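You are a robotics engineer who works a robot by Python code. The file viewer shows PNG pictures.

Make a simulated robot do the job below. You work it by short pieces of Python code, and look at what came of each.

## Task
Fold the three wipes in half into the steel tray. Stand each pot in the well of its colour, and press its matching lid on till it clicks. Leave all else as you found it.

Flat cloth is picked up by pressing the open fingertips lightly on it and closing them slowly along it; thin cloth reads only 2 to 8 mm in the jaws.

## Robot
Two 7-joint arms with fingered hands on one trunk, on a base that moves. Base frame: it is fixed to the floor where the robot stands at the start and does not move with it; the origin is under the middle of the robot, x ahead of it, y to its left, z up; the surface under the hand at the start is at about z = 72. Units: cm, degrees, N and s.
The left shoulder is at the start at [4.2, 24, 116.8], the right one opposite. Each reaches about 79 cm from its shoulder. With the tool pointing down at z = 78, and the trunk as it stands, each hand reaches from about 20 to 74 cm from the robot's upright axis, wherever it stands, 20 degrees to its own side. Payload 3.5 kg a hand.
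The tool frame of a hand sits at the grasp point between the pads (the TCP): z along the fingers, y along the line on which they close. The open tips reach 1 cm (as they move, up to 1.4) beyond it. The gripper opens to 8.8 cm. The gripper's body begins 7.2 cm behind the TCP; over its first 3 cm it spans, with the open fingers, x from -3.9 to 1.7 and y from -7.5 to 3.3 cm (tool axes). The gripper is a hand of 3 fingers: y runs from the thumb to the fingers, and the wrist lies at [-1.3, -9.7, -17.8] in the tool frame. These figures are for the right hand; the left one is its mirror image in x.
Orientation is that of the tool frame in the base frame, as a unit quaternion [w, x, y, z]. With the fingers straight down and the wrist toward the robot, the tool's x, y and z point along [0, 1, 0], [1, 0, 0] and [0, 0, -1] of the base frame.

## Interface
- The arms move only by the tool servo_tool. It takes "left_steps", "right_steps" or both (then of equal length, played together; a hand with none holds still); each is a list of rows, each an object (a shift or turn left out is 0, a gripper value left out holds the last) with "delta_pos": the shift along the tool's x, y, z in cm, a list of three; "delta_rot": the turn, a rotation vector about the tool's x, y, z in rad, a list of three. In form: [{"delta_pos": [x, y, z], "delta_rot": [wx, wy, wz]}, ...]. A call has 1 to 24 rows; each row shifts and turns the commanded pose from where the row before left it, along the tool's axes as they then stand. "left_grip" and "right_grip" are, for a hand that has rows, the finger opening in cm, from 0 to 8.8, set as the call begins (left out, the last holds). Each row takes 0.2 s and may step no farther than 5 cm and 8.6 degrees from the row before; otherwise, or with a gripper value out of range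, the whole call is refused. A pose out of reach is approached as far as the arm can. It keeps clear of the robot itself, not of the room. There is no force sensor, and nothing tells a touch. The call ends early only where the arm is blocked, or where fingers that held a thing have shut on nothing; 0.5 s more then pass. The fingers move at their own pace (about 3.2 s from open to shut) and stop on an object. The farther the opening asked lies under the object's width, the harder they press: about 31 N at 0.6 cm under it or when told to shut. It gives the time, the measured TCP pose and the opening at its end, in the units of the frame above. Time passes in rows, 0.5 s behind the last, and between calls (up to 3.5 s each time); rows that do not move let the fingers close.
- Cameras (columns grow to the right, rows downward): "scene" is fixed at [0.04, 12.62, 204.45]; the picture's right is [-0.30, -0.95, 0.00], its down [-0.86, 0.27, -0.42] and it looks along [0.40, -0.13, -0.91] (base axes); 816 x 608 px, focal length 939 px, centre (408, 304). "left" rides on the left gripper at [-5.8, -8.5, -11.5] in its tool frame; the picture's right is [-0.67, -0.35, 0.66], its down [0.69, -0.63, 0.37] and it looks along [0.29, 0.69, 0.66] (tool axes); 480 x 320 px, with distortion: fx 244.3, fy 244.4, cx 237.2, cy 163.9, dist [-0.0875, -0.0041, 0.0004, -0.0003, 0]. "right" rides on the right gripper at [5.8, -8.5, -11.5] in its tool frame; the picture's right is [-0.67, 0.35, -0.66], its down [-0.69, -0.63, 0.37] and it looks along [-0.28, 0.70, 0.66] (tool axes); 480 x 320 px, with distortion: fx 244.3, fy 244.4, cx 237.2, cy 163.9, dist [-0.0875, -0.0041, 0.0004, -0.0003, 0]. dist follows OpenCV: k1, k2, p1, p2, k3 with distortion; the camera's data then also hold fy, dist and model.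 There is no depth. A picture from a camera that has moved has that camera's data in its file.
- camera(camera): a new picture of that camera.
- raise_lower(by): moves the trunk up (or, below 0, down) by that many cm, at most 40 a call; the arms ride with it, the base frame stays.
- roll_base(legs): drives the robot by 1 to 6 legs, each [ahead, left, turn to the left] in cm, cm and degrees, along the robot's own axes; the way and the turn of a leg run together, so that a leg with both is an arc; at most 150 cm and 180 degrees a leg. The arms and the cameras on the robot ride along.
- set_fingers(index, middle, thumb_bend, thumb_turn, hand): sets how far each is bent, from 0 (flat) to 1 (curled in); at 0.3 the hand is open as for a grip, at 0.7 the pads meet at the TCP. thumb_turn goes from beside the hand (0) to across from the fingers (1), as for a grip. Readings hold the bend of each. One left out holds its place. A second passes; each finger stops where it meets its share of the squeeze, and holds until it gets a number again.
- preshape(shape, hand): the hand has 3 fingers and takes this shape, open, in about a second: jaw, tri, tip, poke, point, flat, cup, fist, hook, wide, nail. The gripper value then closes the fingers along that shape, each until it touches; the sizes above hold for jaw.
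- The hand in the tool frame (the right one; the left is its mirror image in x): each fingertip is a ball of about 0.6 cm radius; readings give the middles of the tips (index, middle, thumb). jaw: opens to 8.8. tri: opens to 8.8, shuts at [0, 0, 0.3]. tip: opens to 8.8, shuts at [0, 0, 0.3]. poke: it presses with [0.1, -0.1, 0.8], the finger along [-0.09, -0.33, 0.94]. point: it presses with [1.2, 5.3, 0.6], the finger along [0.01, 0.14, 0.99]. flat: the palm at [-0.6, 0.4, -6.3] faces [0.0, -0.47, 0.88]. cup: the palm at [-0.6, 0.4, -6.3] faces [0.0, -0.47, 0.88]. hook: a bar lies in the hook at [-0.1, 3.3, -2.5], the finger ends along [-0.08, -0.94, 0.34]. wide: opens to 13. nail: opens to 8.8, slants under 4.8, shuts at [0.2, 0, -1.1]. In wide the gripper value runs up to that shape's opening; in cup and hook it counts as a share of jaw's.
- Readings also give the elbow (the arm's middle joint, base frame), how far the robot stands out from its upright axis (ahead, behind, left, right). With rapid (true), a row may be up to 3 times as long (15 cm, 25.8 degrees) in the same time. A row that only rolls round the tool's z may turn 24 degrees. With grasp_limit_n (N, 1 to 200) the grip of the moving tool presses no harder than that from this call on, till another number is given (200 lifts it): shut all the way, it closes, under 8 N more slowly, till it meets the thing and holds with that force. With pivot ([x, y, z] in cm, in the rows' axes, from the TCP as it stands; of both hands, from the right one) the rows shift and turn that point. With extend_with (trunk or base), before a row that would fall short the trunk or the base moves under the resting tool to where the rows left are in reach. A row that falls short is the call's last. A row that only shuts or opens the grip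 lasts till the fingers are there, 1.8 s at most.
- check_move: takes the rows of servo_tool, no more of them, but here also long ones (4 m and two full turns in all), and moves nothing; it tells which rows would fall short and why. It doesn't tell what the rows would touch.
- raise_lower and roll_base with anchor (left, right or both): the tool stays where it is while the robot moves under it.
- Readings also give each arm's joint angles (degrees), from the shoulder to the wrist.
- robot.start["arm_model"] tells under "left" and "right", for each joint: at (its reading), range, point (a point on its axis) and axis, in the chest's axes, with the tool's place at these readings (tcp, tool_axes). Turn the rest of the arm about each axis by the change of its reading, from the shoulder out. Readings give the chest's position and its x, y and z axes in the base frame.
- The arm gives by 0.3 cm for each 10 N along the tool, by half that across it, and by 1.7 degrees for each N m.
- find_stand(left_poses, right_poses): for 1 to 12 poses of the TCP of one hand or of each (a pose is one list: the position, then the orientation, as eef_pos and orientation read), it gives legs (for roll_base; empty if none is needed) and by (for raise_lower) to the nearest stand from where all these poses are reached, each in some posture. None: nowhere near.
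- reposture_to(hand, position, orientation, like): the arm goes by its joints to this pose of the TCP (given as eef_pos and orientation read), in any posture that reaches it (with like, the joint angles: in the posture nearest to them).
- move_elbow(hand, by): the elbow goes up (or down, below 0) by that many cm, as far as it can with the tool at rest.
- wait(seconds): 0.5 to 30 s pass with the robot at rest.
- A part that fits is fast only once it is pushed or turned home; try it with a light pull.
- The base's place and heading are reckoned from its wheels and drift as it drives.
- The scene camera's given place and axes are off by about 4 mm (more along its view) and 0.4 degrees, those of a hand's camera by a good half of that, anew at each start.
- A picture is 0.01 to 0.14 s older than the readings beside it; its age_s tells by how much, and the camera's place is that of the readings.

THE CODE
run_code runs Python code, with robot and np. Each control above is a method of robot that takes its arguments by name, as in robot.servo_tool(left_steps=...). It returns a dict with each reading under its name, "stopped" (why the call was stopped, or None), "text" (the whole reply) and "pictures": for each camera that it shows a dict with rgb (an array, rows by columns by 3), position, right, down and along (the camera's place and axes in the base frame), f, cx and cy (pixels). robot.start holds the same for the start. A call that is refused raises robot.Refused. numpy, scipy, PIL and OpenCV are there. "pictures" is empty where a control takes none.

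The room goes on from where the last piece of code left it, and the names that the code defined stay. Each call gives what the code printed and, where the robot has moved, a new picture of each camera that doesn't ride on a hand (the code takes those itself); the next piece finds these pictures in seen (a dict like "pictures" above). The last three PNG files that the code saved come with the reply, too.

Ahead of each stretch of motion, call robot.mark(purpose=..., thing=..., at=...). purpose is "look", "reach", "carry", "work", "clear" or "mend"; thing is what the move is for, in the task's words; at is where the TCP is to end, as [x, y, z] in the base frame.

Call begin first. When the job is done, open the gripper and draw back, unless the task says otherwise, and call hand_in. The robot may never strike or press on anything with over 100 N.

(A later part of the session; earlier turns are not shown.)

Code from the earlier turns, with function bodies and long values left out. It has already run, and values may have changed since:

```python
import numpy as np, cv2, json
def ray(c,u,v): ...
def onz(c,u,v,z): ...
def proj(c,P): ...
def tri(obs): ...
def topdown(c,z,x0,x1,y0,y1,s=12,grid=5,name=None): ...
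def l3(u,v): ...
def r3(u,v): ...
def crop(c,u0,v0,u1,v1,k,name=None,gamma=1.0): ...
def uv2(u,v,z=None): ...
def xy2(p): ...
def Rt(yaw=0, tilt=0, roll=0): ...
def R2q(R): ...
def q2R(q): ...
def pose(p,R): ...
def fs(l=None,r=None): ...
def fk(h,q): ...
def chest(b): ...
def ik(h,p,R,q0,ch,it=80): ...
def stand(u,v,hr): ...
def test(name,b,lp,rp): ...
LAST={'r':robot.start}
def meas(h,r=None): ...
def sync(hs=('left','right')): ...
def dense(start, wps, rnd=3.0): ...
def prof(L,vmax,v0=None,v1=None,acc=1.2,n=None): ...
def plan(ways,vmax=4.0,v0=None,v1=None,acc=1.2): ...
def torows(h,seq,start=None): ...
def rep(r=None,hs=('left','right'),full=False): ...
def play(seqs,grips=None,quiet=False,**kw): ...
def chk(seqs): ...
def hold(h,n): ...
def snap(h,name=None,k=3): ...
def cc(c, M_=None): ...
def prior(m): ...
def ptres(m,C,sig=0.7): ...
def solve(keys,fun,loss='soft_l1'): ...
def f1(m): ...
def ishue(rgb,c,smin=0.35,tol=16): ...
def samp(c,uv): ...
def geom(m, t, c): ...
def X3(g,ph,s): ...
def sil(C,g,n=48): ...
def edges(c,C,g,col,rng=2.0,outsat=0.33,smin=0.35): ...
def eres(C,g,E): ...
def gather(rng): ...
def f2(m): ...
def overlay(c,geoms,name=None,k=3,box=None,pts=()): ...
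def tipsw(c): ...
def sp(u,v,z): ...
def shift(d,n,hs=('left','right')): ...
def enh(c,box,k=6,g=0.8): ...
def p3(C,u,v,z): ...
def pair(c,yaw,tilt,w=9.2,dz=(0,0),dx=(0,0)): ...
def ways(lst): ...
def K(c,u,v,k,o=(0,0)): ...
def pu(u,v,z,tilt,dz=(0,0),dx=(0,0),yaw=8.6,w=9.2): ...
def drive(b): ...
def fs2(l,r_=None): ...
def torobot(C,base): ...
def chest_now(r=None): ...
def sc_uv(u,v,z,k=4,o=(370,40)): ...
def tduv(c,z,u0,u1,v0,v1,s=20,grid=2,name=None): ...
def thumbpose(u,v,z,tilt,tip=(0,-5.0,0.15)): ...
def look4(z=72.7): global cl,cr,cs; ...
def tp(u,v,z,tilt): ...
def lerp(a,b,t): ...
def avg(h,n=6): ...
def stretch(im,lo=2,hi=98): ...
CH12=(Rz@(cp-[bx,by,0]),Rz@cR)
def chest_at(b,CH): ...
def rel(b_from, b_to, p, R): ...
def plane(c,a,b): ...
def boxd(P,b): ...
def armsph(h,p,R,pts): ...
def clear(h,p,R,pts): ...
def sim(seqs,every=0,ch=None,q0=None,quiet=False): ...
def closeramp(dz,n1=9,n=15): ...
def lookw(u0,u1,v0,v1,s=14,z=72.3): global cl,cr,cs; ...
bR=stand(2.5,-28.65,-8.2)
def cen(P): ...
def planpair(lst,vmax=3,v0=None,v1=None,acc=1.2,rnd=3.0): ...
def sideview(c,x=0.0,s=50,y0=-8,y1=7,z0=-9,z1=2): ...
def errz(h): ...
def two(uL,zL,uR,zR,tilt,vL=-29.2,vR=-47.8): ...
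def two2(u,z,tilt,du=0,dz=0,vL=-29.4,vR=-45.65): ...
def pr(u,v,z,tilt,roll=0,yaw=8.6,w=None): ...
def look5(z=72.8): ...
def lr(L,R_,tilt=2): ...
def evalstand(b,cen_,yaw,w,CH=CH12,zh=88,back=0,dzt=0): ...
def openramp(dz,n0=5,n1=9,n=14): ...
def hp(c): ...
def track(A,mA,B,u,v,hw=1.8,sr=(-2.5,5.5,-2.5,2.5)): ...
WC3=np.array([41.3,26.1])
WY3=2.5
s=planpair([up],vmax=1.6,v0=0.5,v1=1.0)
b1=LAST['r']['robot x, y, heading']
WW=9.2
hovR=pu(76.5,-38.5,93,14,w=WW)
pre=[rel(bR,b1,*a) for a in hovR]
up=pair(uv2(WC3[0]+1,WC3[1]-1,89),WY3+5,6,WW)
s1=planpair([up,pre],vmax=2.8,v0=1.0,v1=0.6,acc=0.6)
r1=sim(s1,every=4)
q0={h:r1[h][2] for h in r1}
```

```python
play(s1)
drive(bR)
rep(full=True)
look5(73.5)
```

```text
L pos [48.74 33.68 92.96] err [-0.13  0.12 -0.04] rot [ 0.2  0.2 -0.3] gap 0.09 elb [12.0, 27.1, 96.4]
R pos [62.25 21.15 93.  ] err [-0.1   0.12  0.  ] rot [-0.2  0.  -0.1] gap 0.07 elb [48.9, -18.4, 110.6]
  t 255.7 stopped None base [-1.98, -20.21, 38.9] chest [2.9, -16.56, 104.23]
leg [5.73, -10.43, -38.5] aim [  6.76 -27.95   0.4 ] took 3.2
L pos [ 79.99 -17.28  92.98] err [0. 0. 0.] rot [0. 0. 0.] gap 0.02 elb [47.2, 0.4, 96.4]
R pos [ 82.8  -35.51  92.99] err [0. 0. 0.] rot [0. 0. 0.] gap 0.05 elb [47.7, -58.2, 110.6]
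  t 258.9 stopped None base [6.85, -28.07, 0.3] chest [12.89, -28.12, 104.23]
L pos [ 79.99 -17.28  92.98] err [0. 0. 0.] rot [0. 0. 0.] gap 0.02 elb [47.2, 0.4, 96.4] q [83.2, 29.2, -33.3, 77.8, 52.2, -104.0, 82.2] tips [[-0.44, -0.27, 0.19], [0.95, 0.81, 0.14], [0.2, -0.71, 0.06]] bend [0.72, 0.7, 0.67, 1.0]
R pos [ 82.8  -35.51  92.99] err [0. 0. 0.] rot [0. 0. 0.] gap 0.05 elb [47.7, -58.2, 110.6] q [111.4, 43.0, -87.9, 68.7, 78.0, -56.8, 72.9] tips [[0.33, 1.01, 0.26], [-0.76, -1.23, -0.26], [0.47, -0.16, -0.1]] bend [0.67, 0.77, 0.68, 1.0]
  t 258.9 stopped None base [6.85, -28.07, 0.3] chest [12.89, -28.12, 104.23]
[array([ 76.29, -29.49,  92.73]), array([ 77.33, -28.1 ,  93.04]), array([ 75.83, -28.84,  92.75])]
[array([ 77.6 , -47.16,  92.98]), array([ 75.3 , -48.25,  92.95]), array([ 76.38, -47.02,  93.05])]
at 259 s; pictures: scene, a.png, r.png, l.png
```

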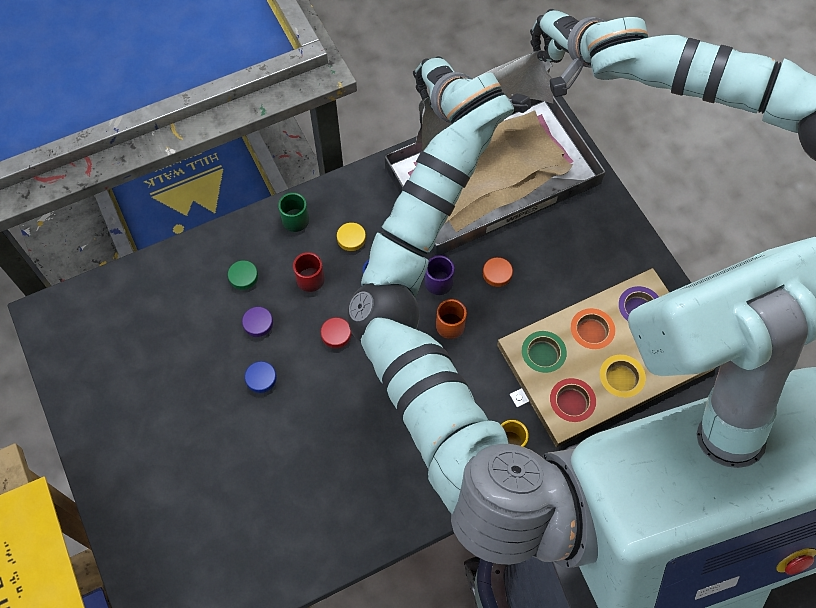

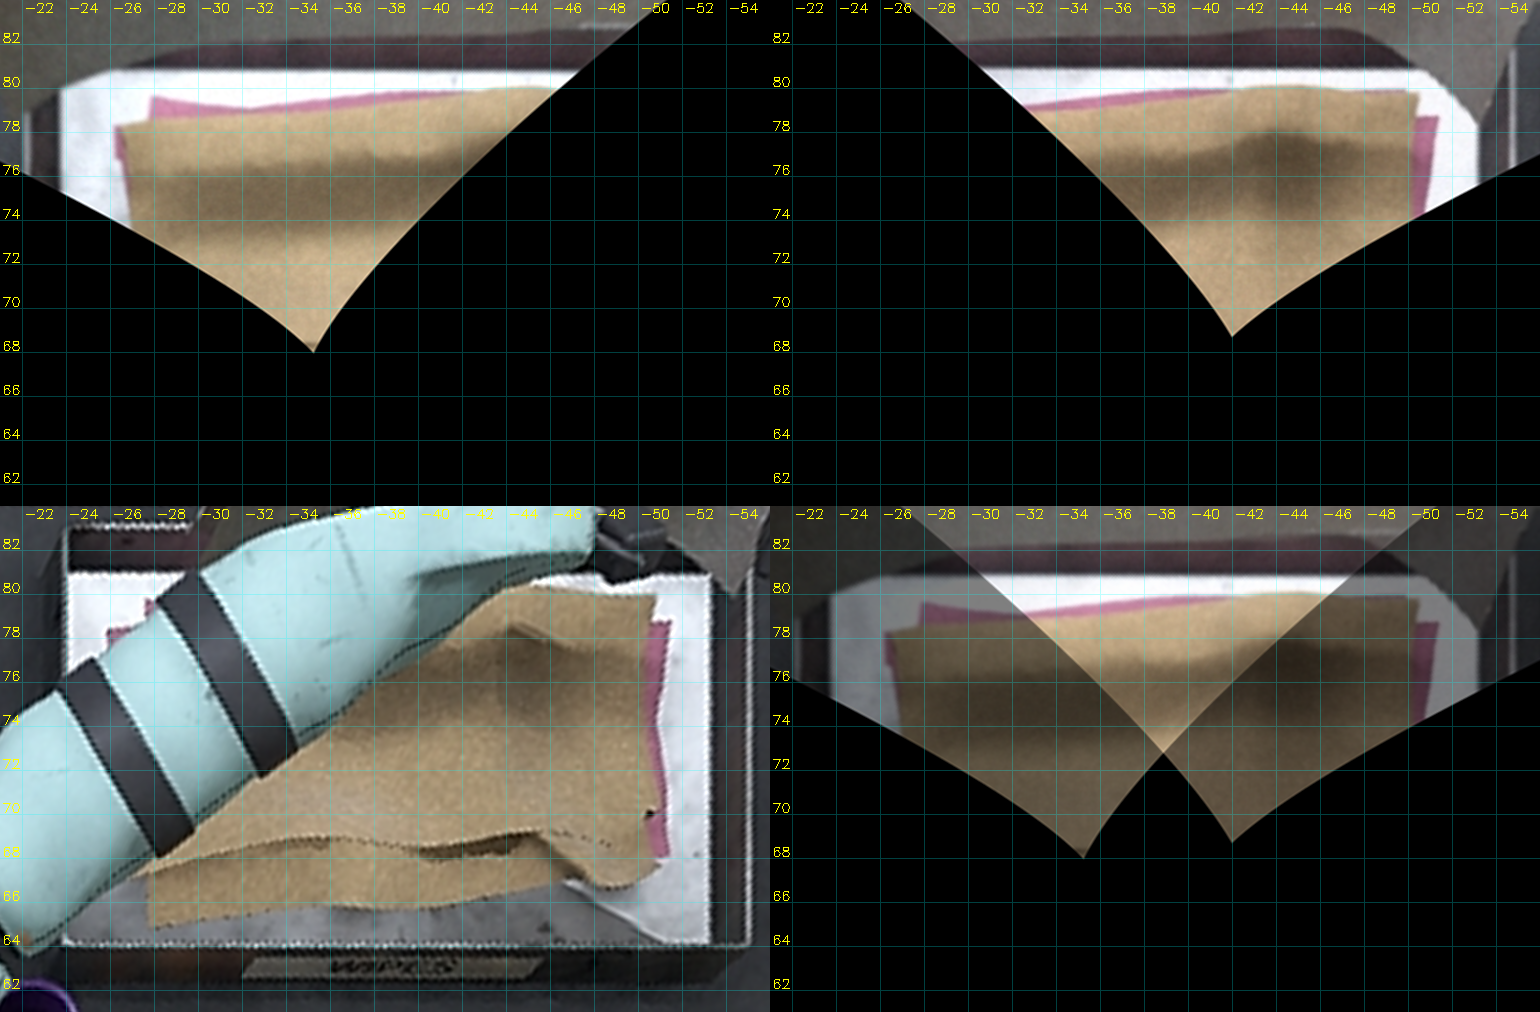

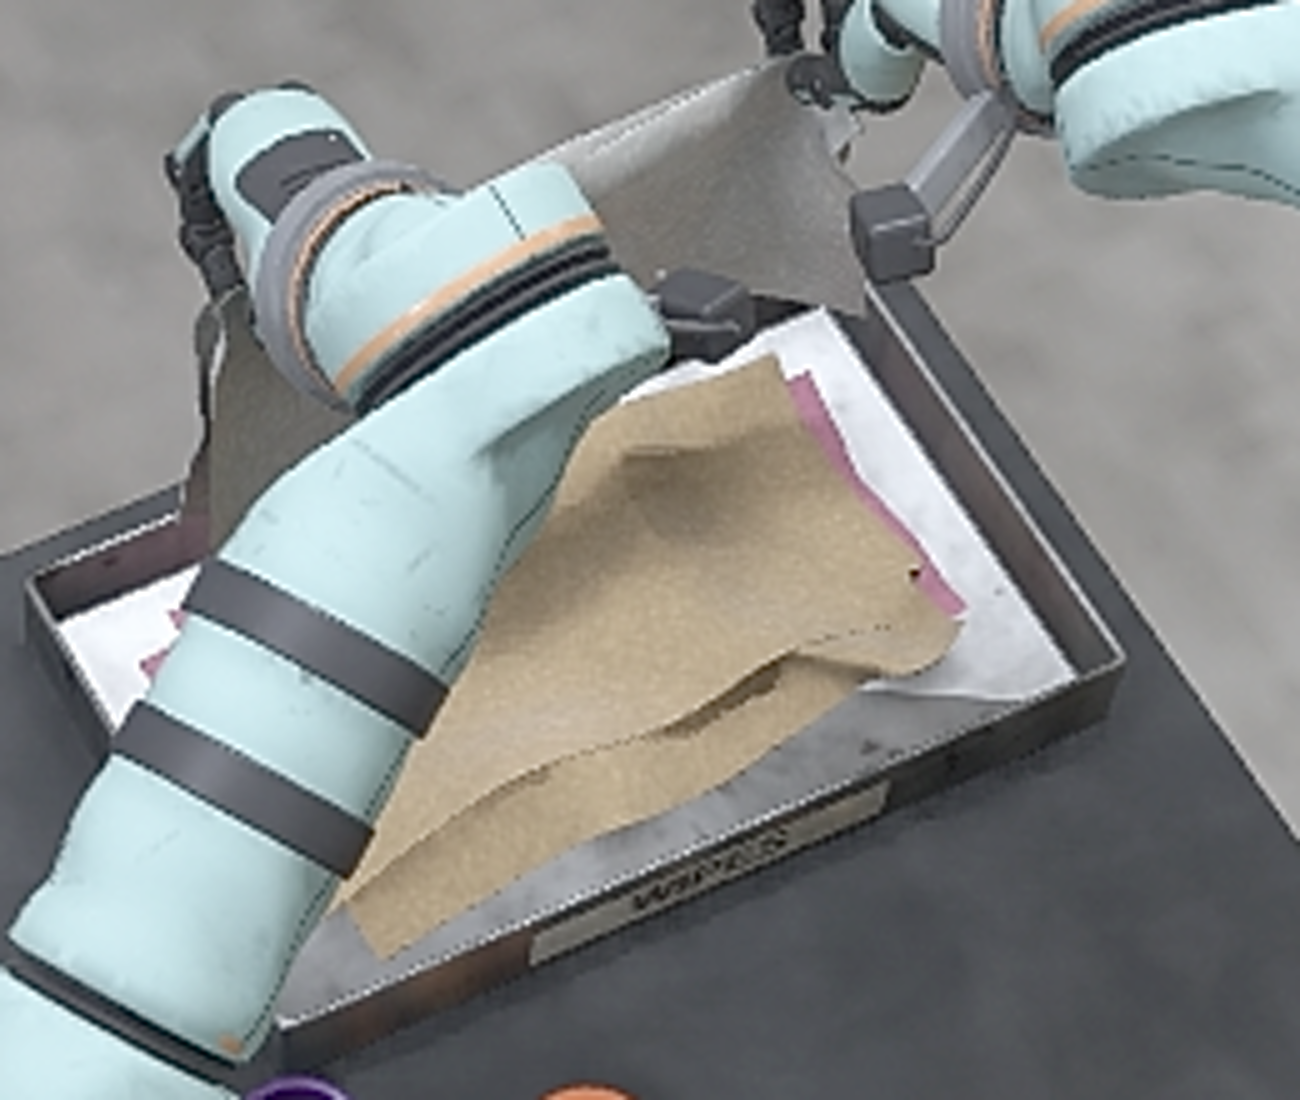

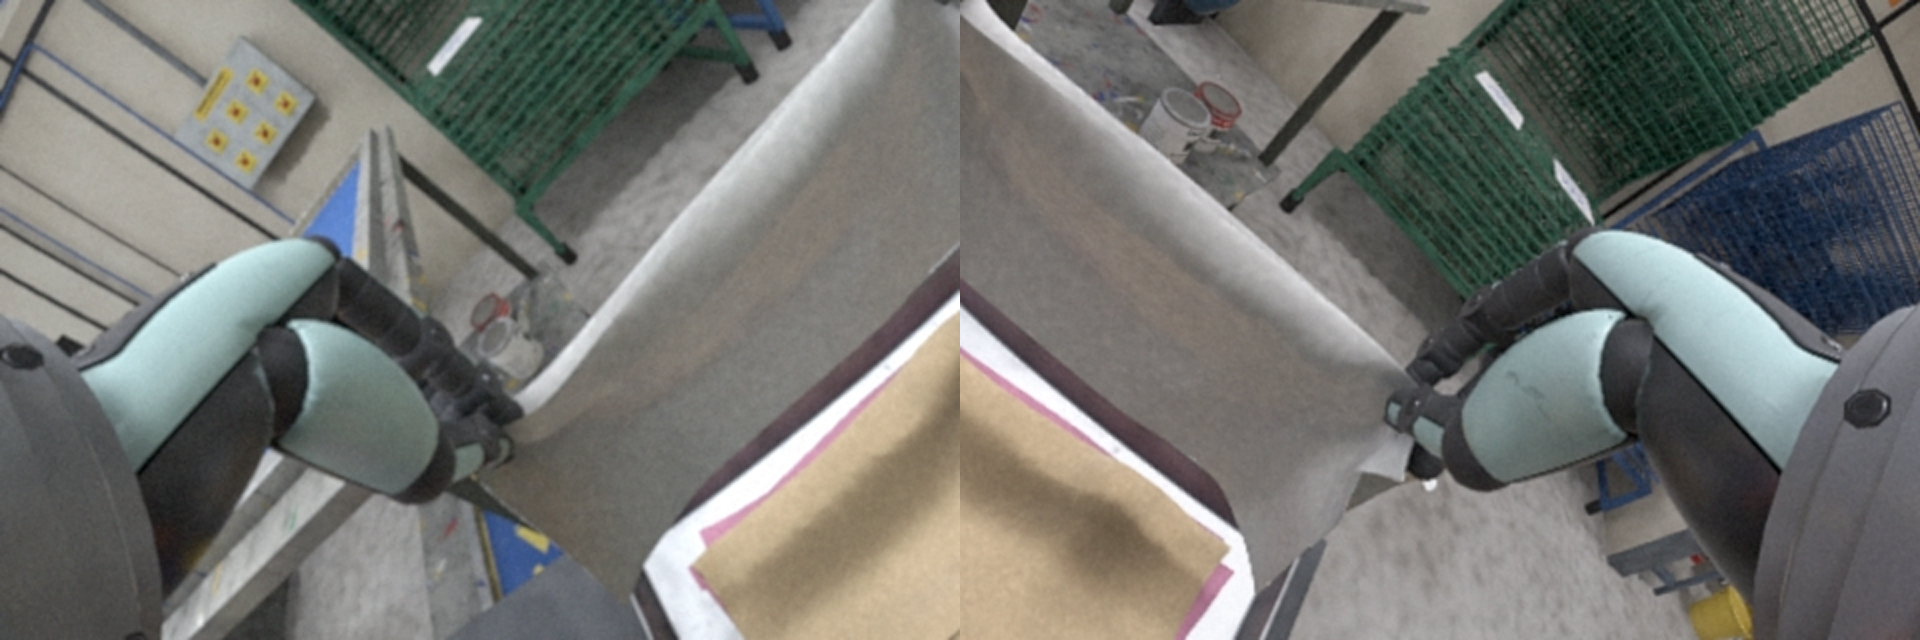

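```python
robot.mark(purpose='work',thing='white wipe',at=[float(a) for a in uv2(69.8,-38.3,76.8)])
WD=WW; VC=-38.6
lay=[pu(80.4,VC,87.0,19,w=WW),pu(80.2,VC,84.3,20,w=WW),pu(75.6,VC,82.6,20,w=WW)]
s=planpair(lay,vmax=1.7,v0=0.9,v1=0.7,rnd=1.2); sim(s); chk(s); play(s)
look5(73.8)
```

```text
left max err 0.01 clear (10.9, 'fore/potorange', 9) q end [ 71.  29. -41.  82.  34. -89.  87.] elb [45. -5. 90.]
right max err 0.00 clear (11.1, 'body/tray', 9) q end [ 99.  42. -89.  75.  49. -50.  92.] elb [ 39. -66. 104.]
check: every row is in reach
left fingertips at the last pose, as now bent (base frame): [[79.0, -18.4, 82.3], [79.8, -16.7, 82.8], [78.5, -17.6, 82.3]]
right fingertips at the last pose, as now bent (base frame): [[82.9, -35.5, 82.7], [80.7, -37.0, 82.5], [81.7, -35.7, 82.7]]
L pos [ 79.23 -17.85  82.64] err [ 0.08 -0.09  0.04] rot [0.3 0.1 0.1] gap 0.0 elb [44.6, 1.7, 90.4]
R pos [ 81.93 -36.07  82.62] err [ 0.03 -0.11  0.02] rot [-0.1  0.1  0. ] gap 0.05 elb [47.8, -59.9, 104.2]
  t 262.0 stopped None base [6.85, -28.07, 0.3] chest [12.89, -28.13, 104.17]
[array([ 75.48, -29.94,  82.37]), array([ 76.53, -28.46,  82.85]), array([ 75.06, -29.11,  82.33])]
[array([ 76.65, -47.59,  82.72]), array([ 74.43, -48.68,  82.44]), array([ 75.43, -47.45,  82.66])]
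at 262 s; pictures: scene, a.png, r.png, l.png
```

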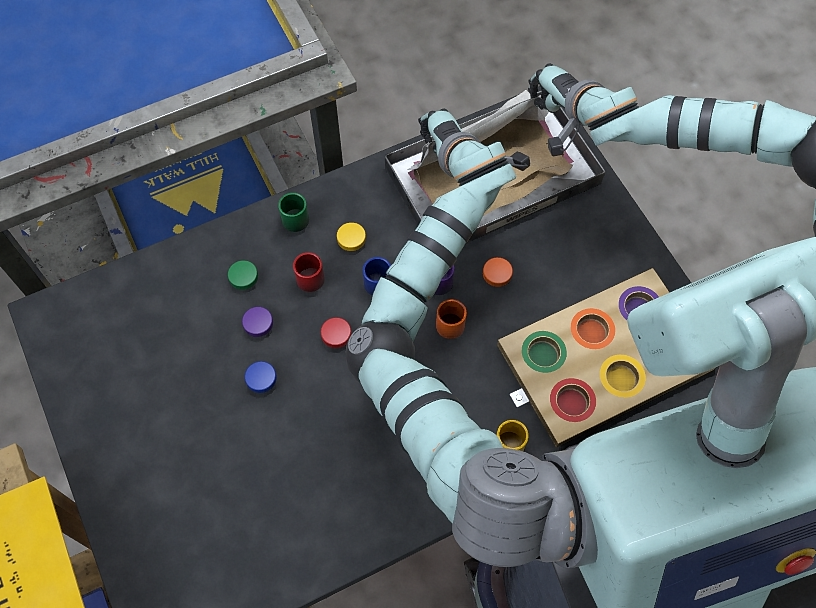

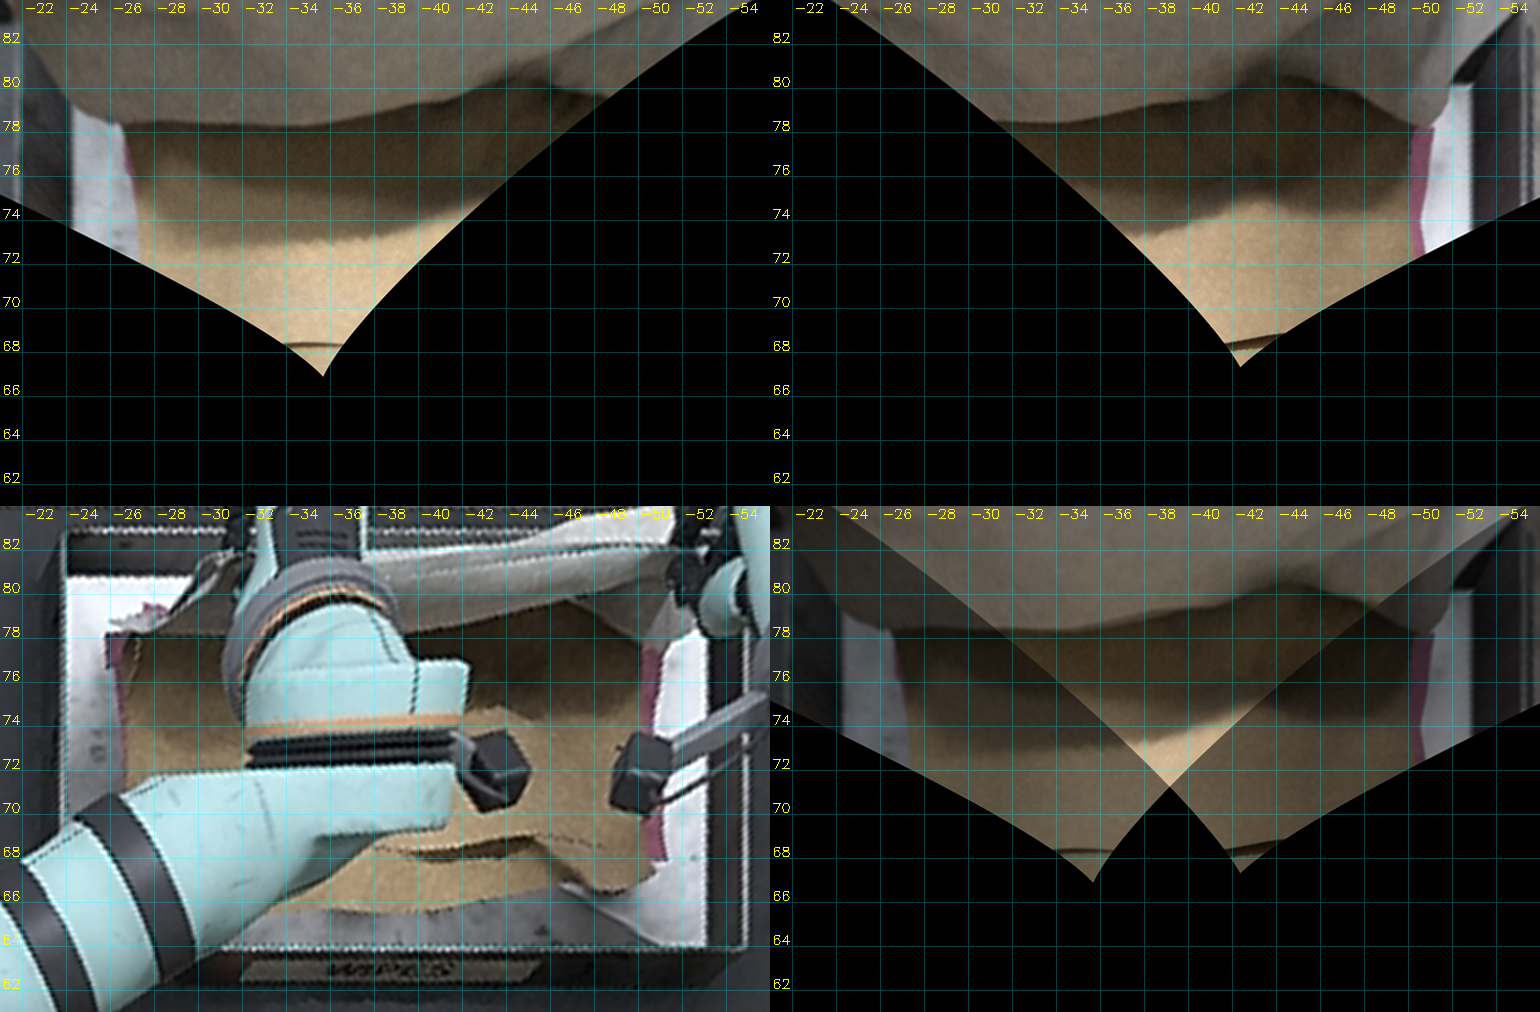

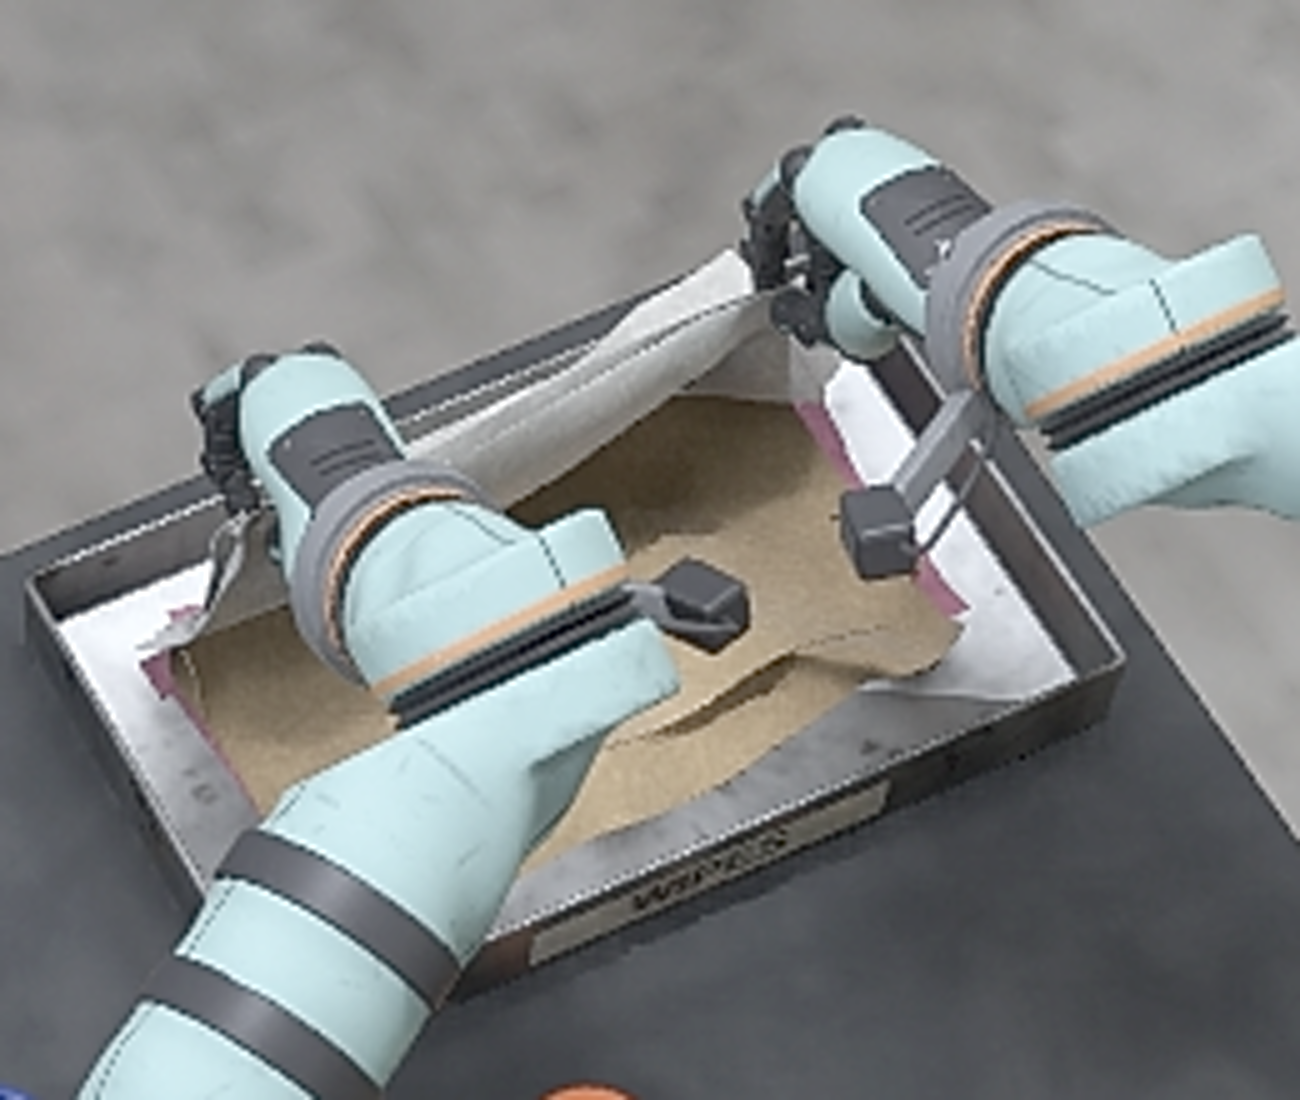

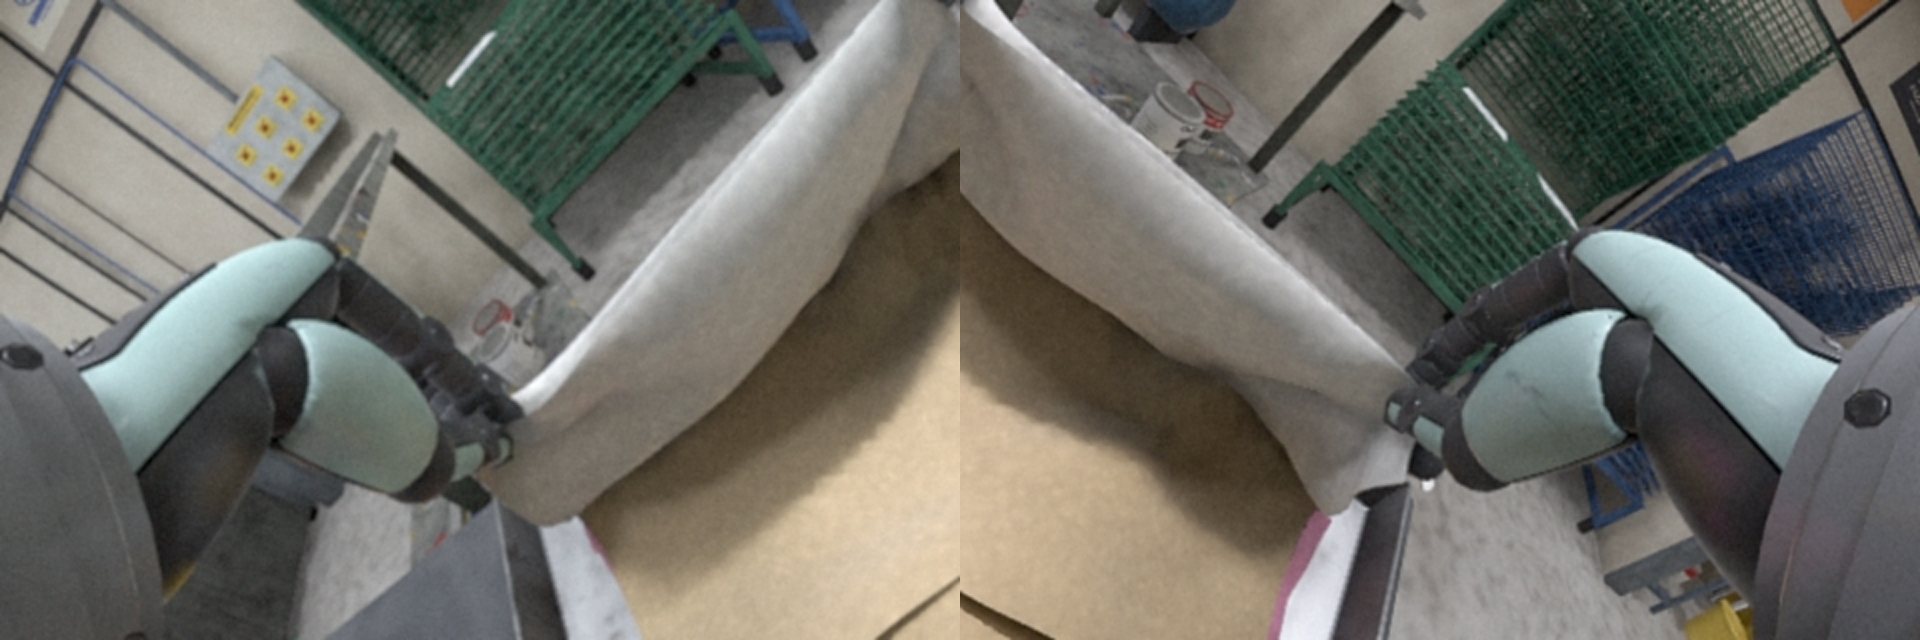

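```python
s=planpair([pu(73.0,VC,81.2,20,w=WW),pu(71.2,VC,79.0,19,w=WW)],vmax=1.3,v0=0.8,v1=0.6,rnd=1.2); sim(s); play(s)
look5(73.8)
```

```text
left max err 0.00 clear (7.6, 'body/tray', 5) q end [ 64.  29. -42.  91.  32. -95.  92.] elb [43. -4. 87.]
right max err 0.01 clear (7.6, 'body/tray', 5) q end [ 94.  46. -88.  86.  42. -57. 101.] elb [ 37. -69. 102.]
L pos [ 74.83 -18.5   79.  ] err [ 0.03 -0.08  0.  ] rot [0.3 0.2 0.1] gap 0.0 elb [42.2, 2.6, 87.0]
R pos [ 77.52 -36.74  79.  ] err [-0.03 -0.12  0.  ] rot [ 0.4 -0.1  0.1] gap 0.05 elb [46.9, -62.5, 102.5]
  t 264.1 stopped None base [6.85, -28.07, 0.3] chest [12.85, -28.13, 104.2]
[array([ 71.03, -29.92,  78.73]), array([ 72.09, -28.44,  79.2 ]), array([ 70.61, -29.09,  78.7 ])]
[array([ 72.19, -47.59,  79.09]), array([ 69.9 , -48.66,  78.78]), array([ 70.97, -47.45,  79.04])]
at 264 s; pictures: scene, a.png, r.png, l.png
```

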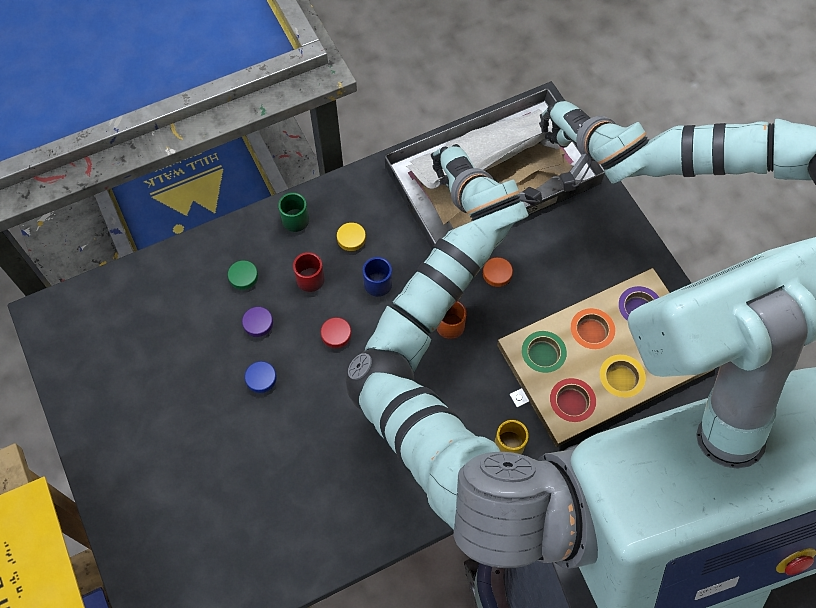

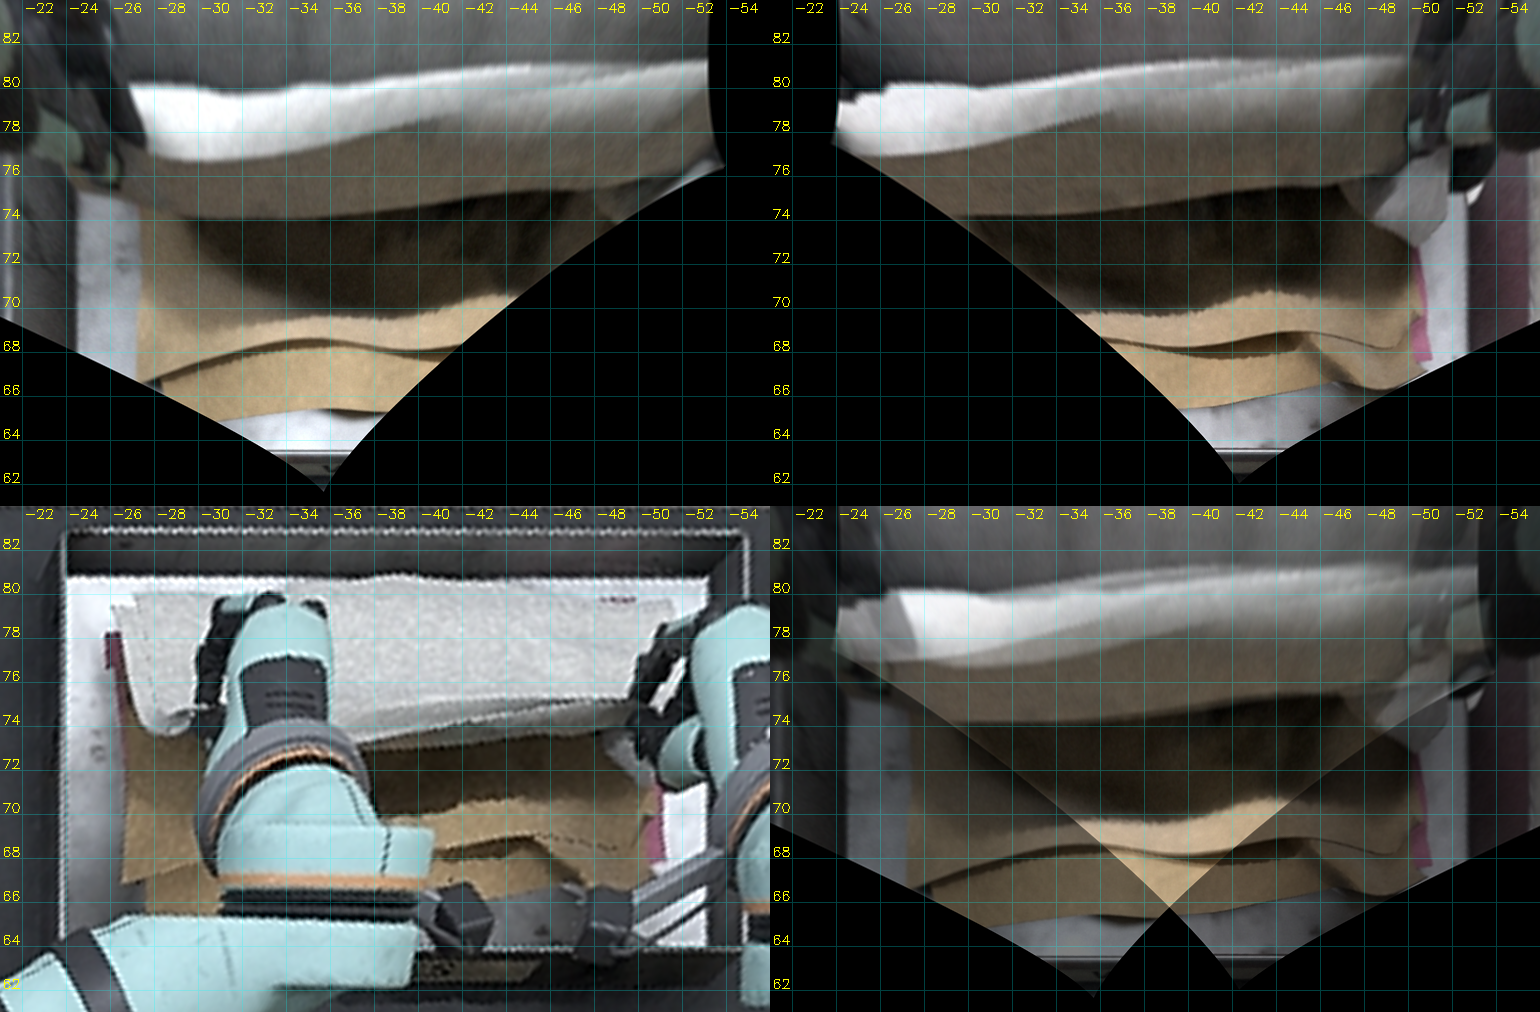

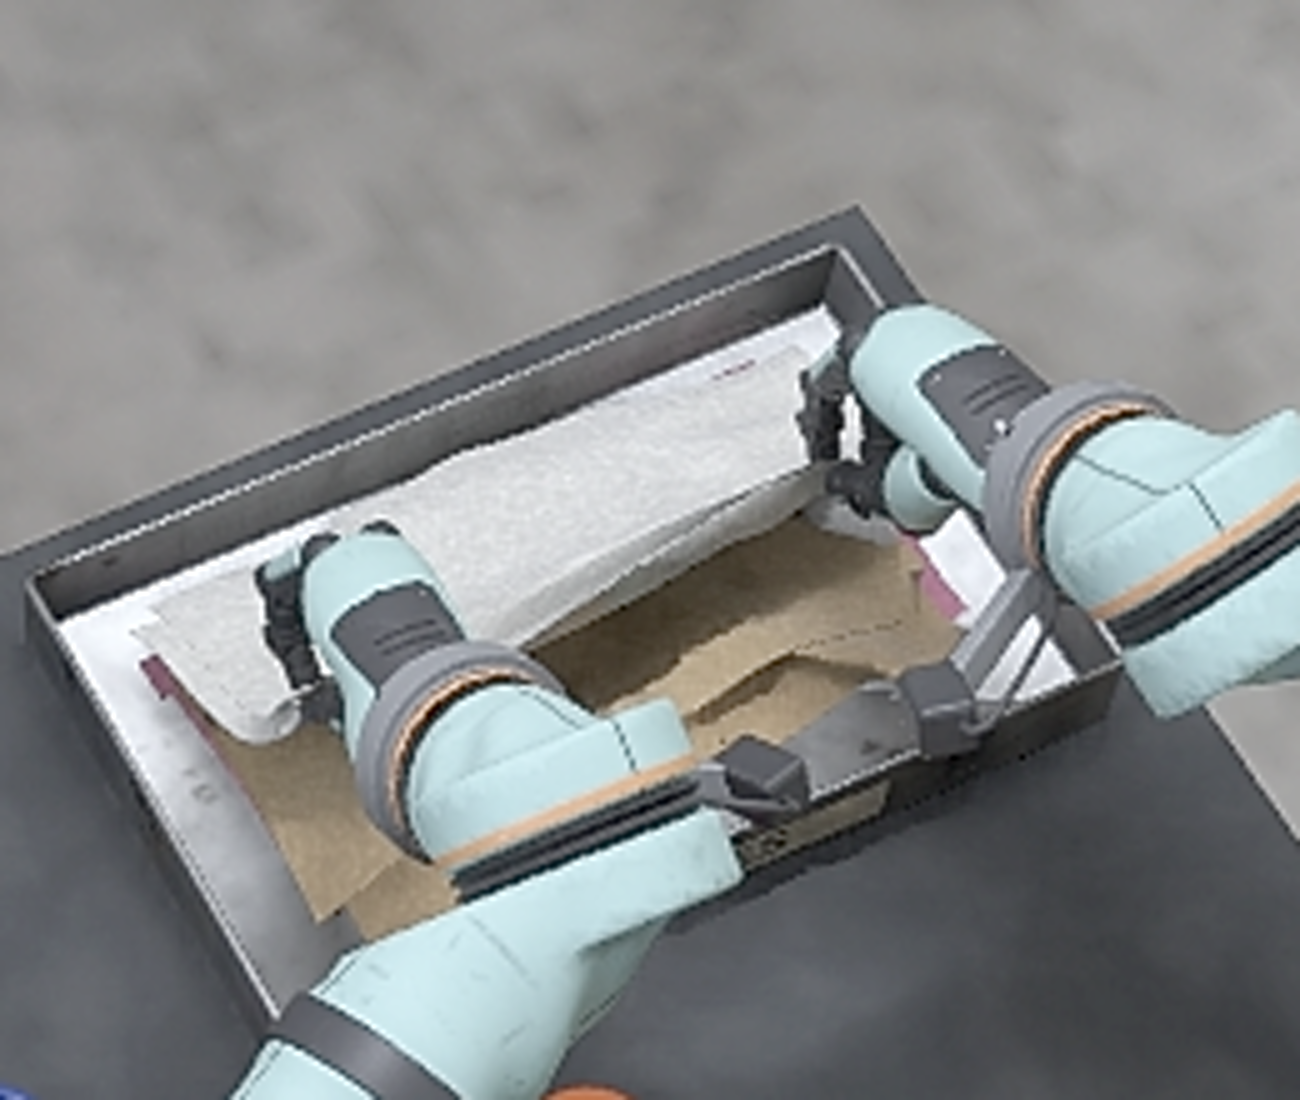

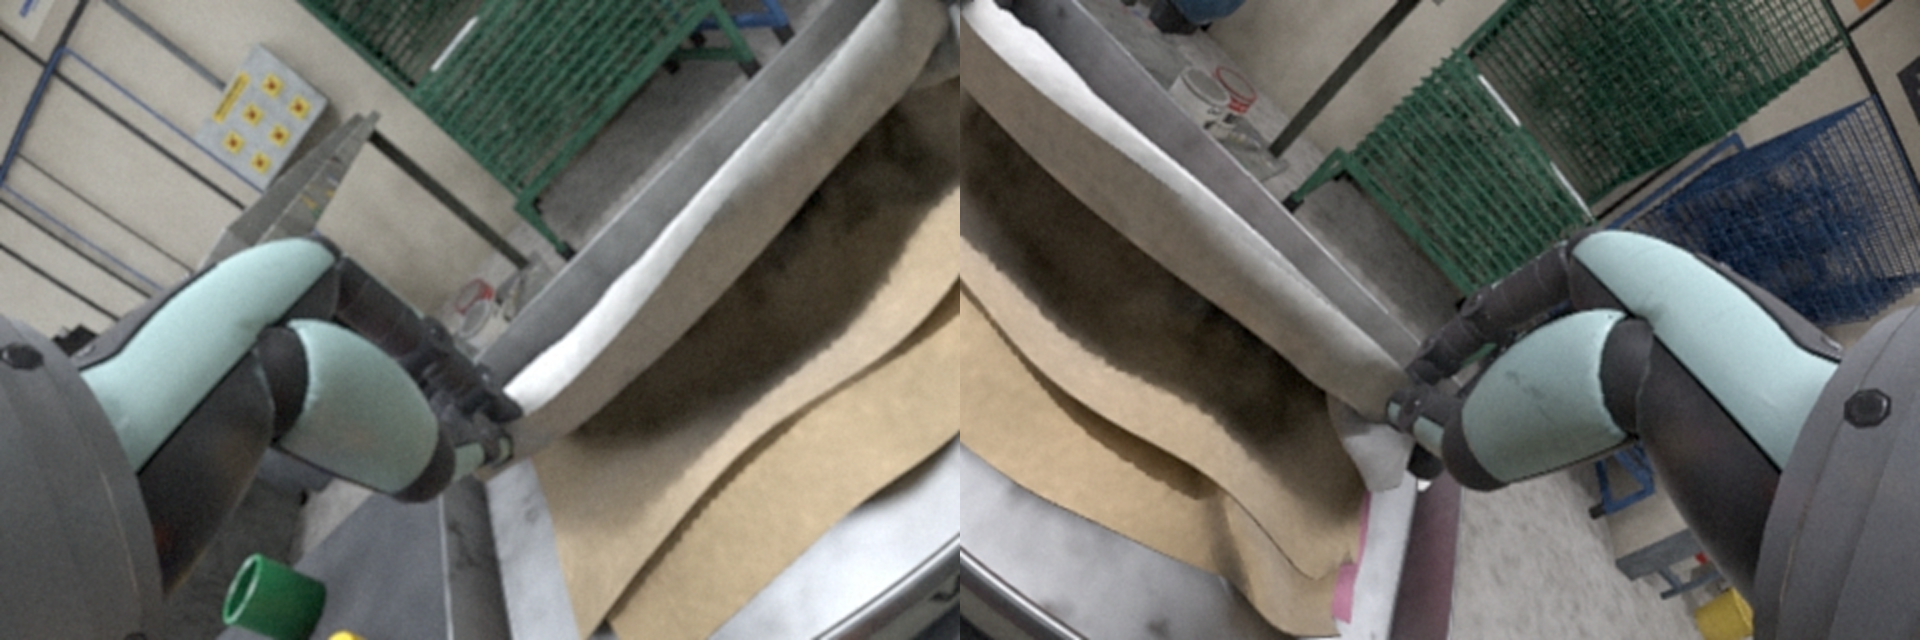

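```python
s=planpair([pu(69.2,VC,76.6,18,w=WW)],vmax=1.2,v0=0.7,v1=0.4); play(s,quiet=True)
robot.mark(purpose='clear',thing='white wipe',at=[float(a) for a in uv2(65,VC,86)])
seq=[pu(u,VC,z,t,w=WW) for u,z,t in [(69.15,76.6,18),(69.0,76.6,18),(68.7,76.65,17.5),(68.3,76.8,17),(67.8,77.1,16.5),(67.2,77.6,16),(66.5,78.3,15),(65.9,79.3,14),(65.4,80.7,13),(65.1,82.4,12),(65,84.2,11),(65,85.5,10)]]
s=ways(seq); sim(s); play(s,grips={'left':3.6,'right':3.8})
look5(74.0)
```

```text
left max err 0.01 clear (5.3, 'body/tray', 0) q end [  64.   23.  -29.  104.   52. -127.   97.] elb [42. -6. 86.]
right max err 0.01 clear (5.3, 'body/tray', 0) q end [103.  56. -88. 102.  66. -68.  98.] elb [ 36. -71. 108.]
L pos [ 68.68 -19.46  85.56] err [ 0.01 -0.11  0.06] rot [-0.1 -0.1 -0.1] gap 3.62 elb [42.2, 0.3, 86.3]
R pos [ 71.39 -37.7   85.52] err [-0.03 -0.16  0.02] rot [ 0.1 -0.2  0.1] gap 3.8 elb [45.29, -65.5, 108.3]
  t 269.3 stopped None base [6.85, -28.07, 0.3] chest [12.78, -28.16, 104.28]
[array([ 67.35, -30.01,  85.62]), array([ 67.36, -28.59,  85.68]), array([ 62.56, -29.42,  84.9 ])]
[array([ 67.42, -47.43,  85.62]), array([ 67.47, -48.83,  85.67]), array([ 62.39, -47.96,  84.72])]
at 269 s; pictures: scene, a.png, r.png, l.png
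```

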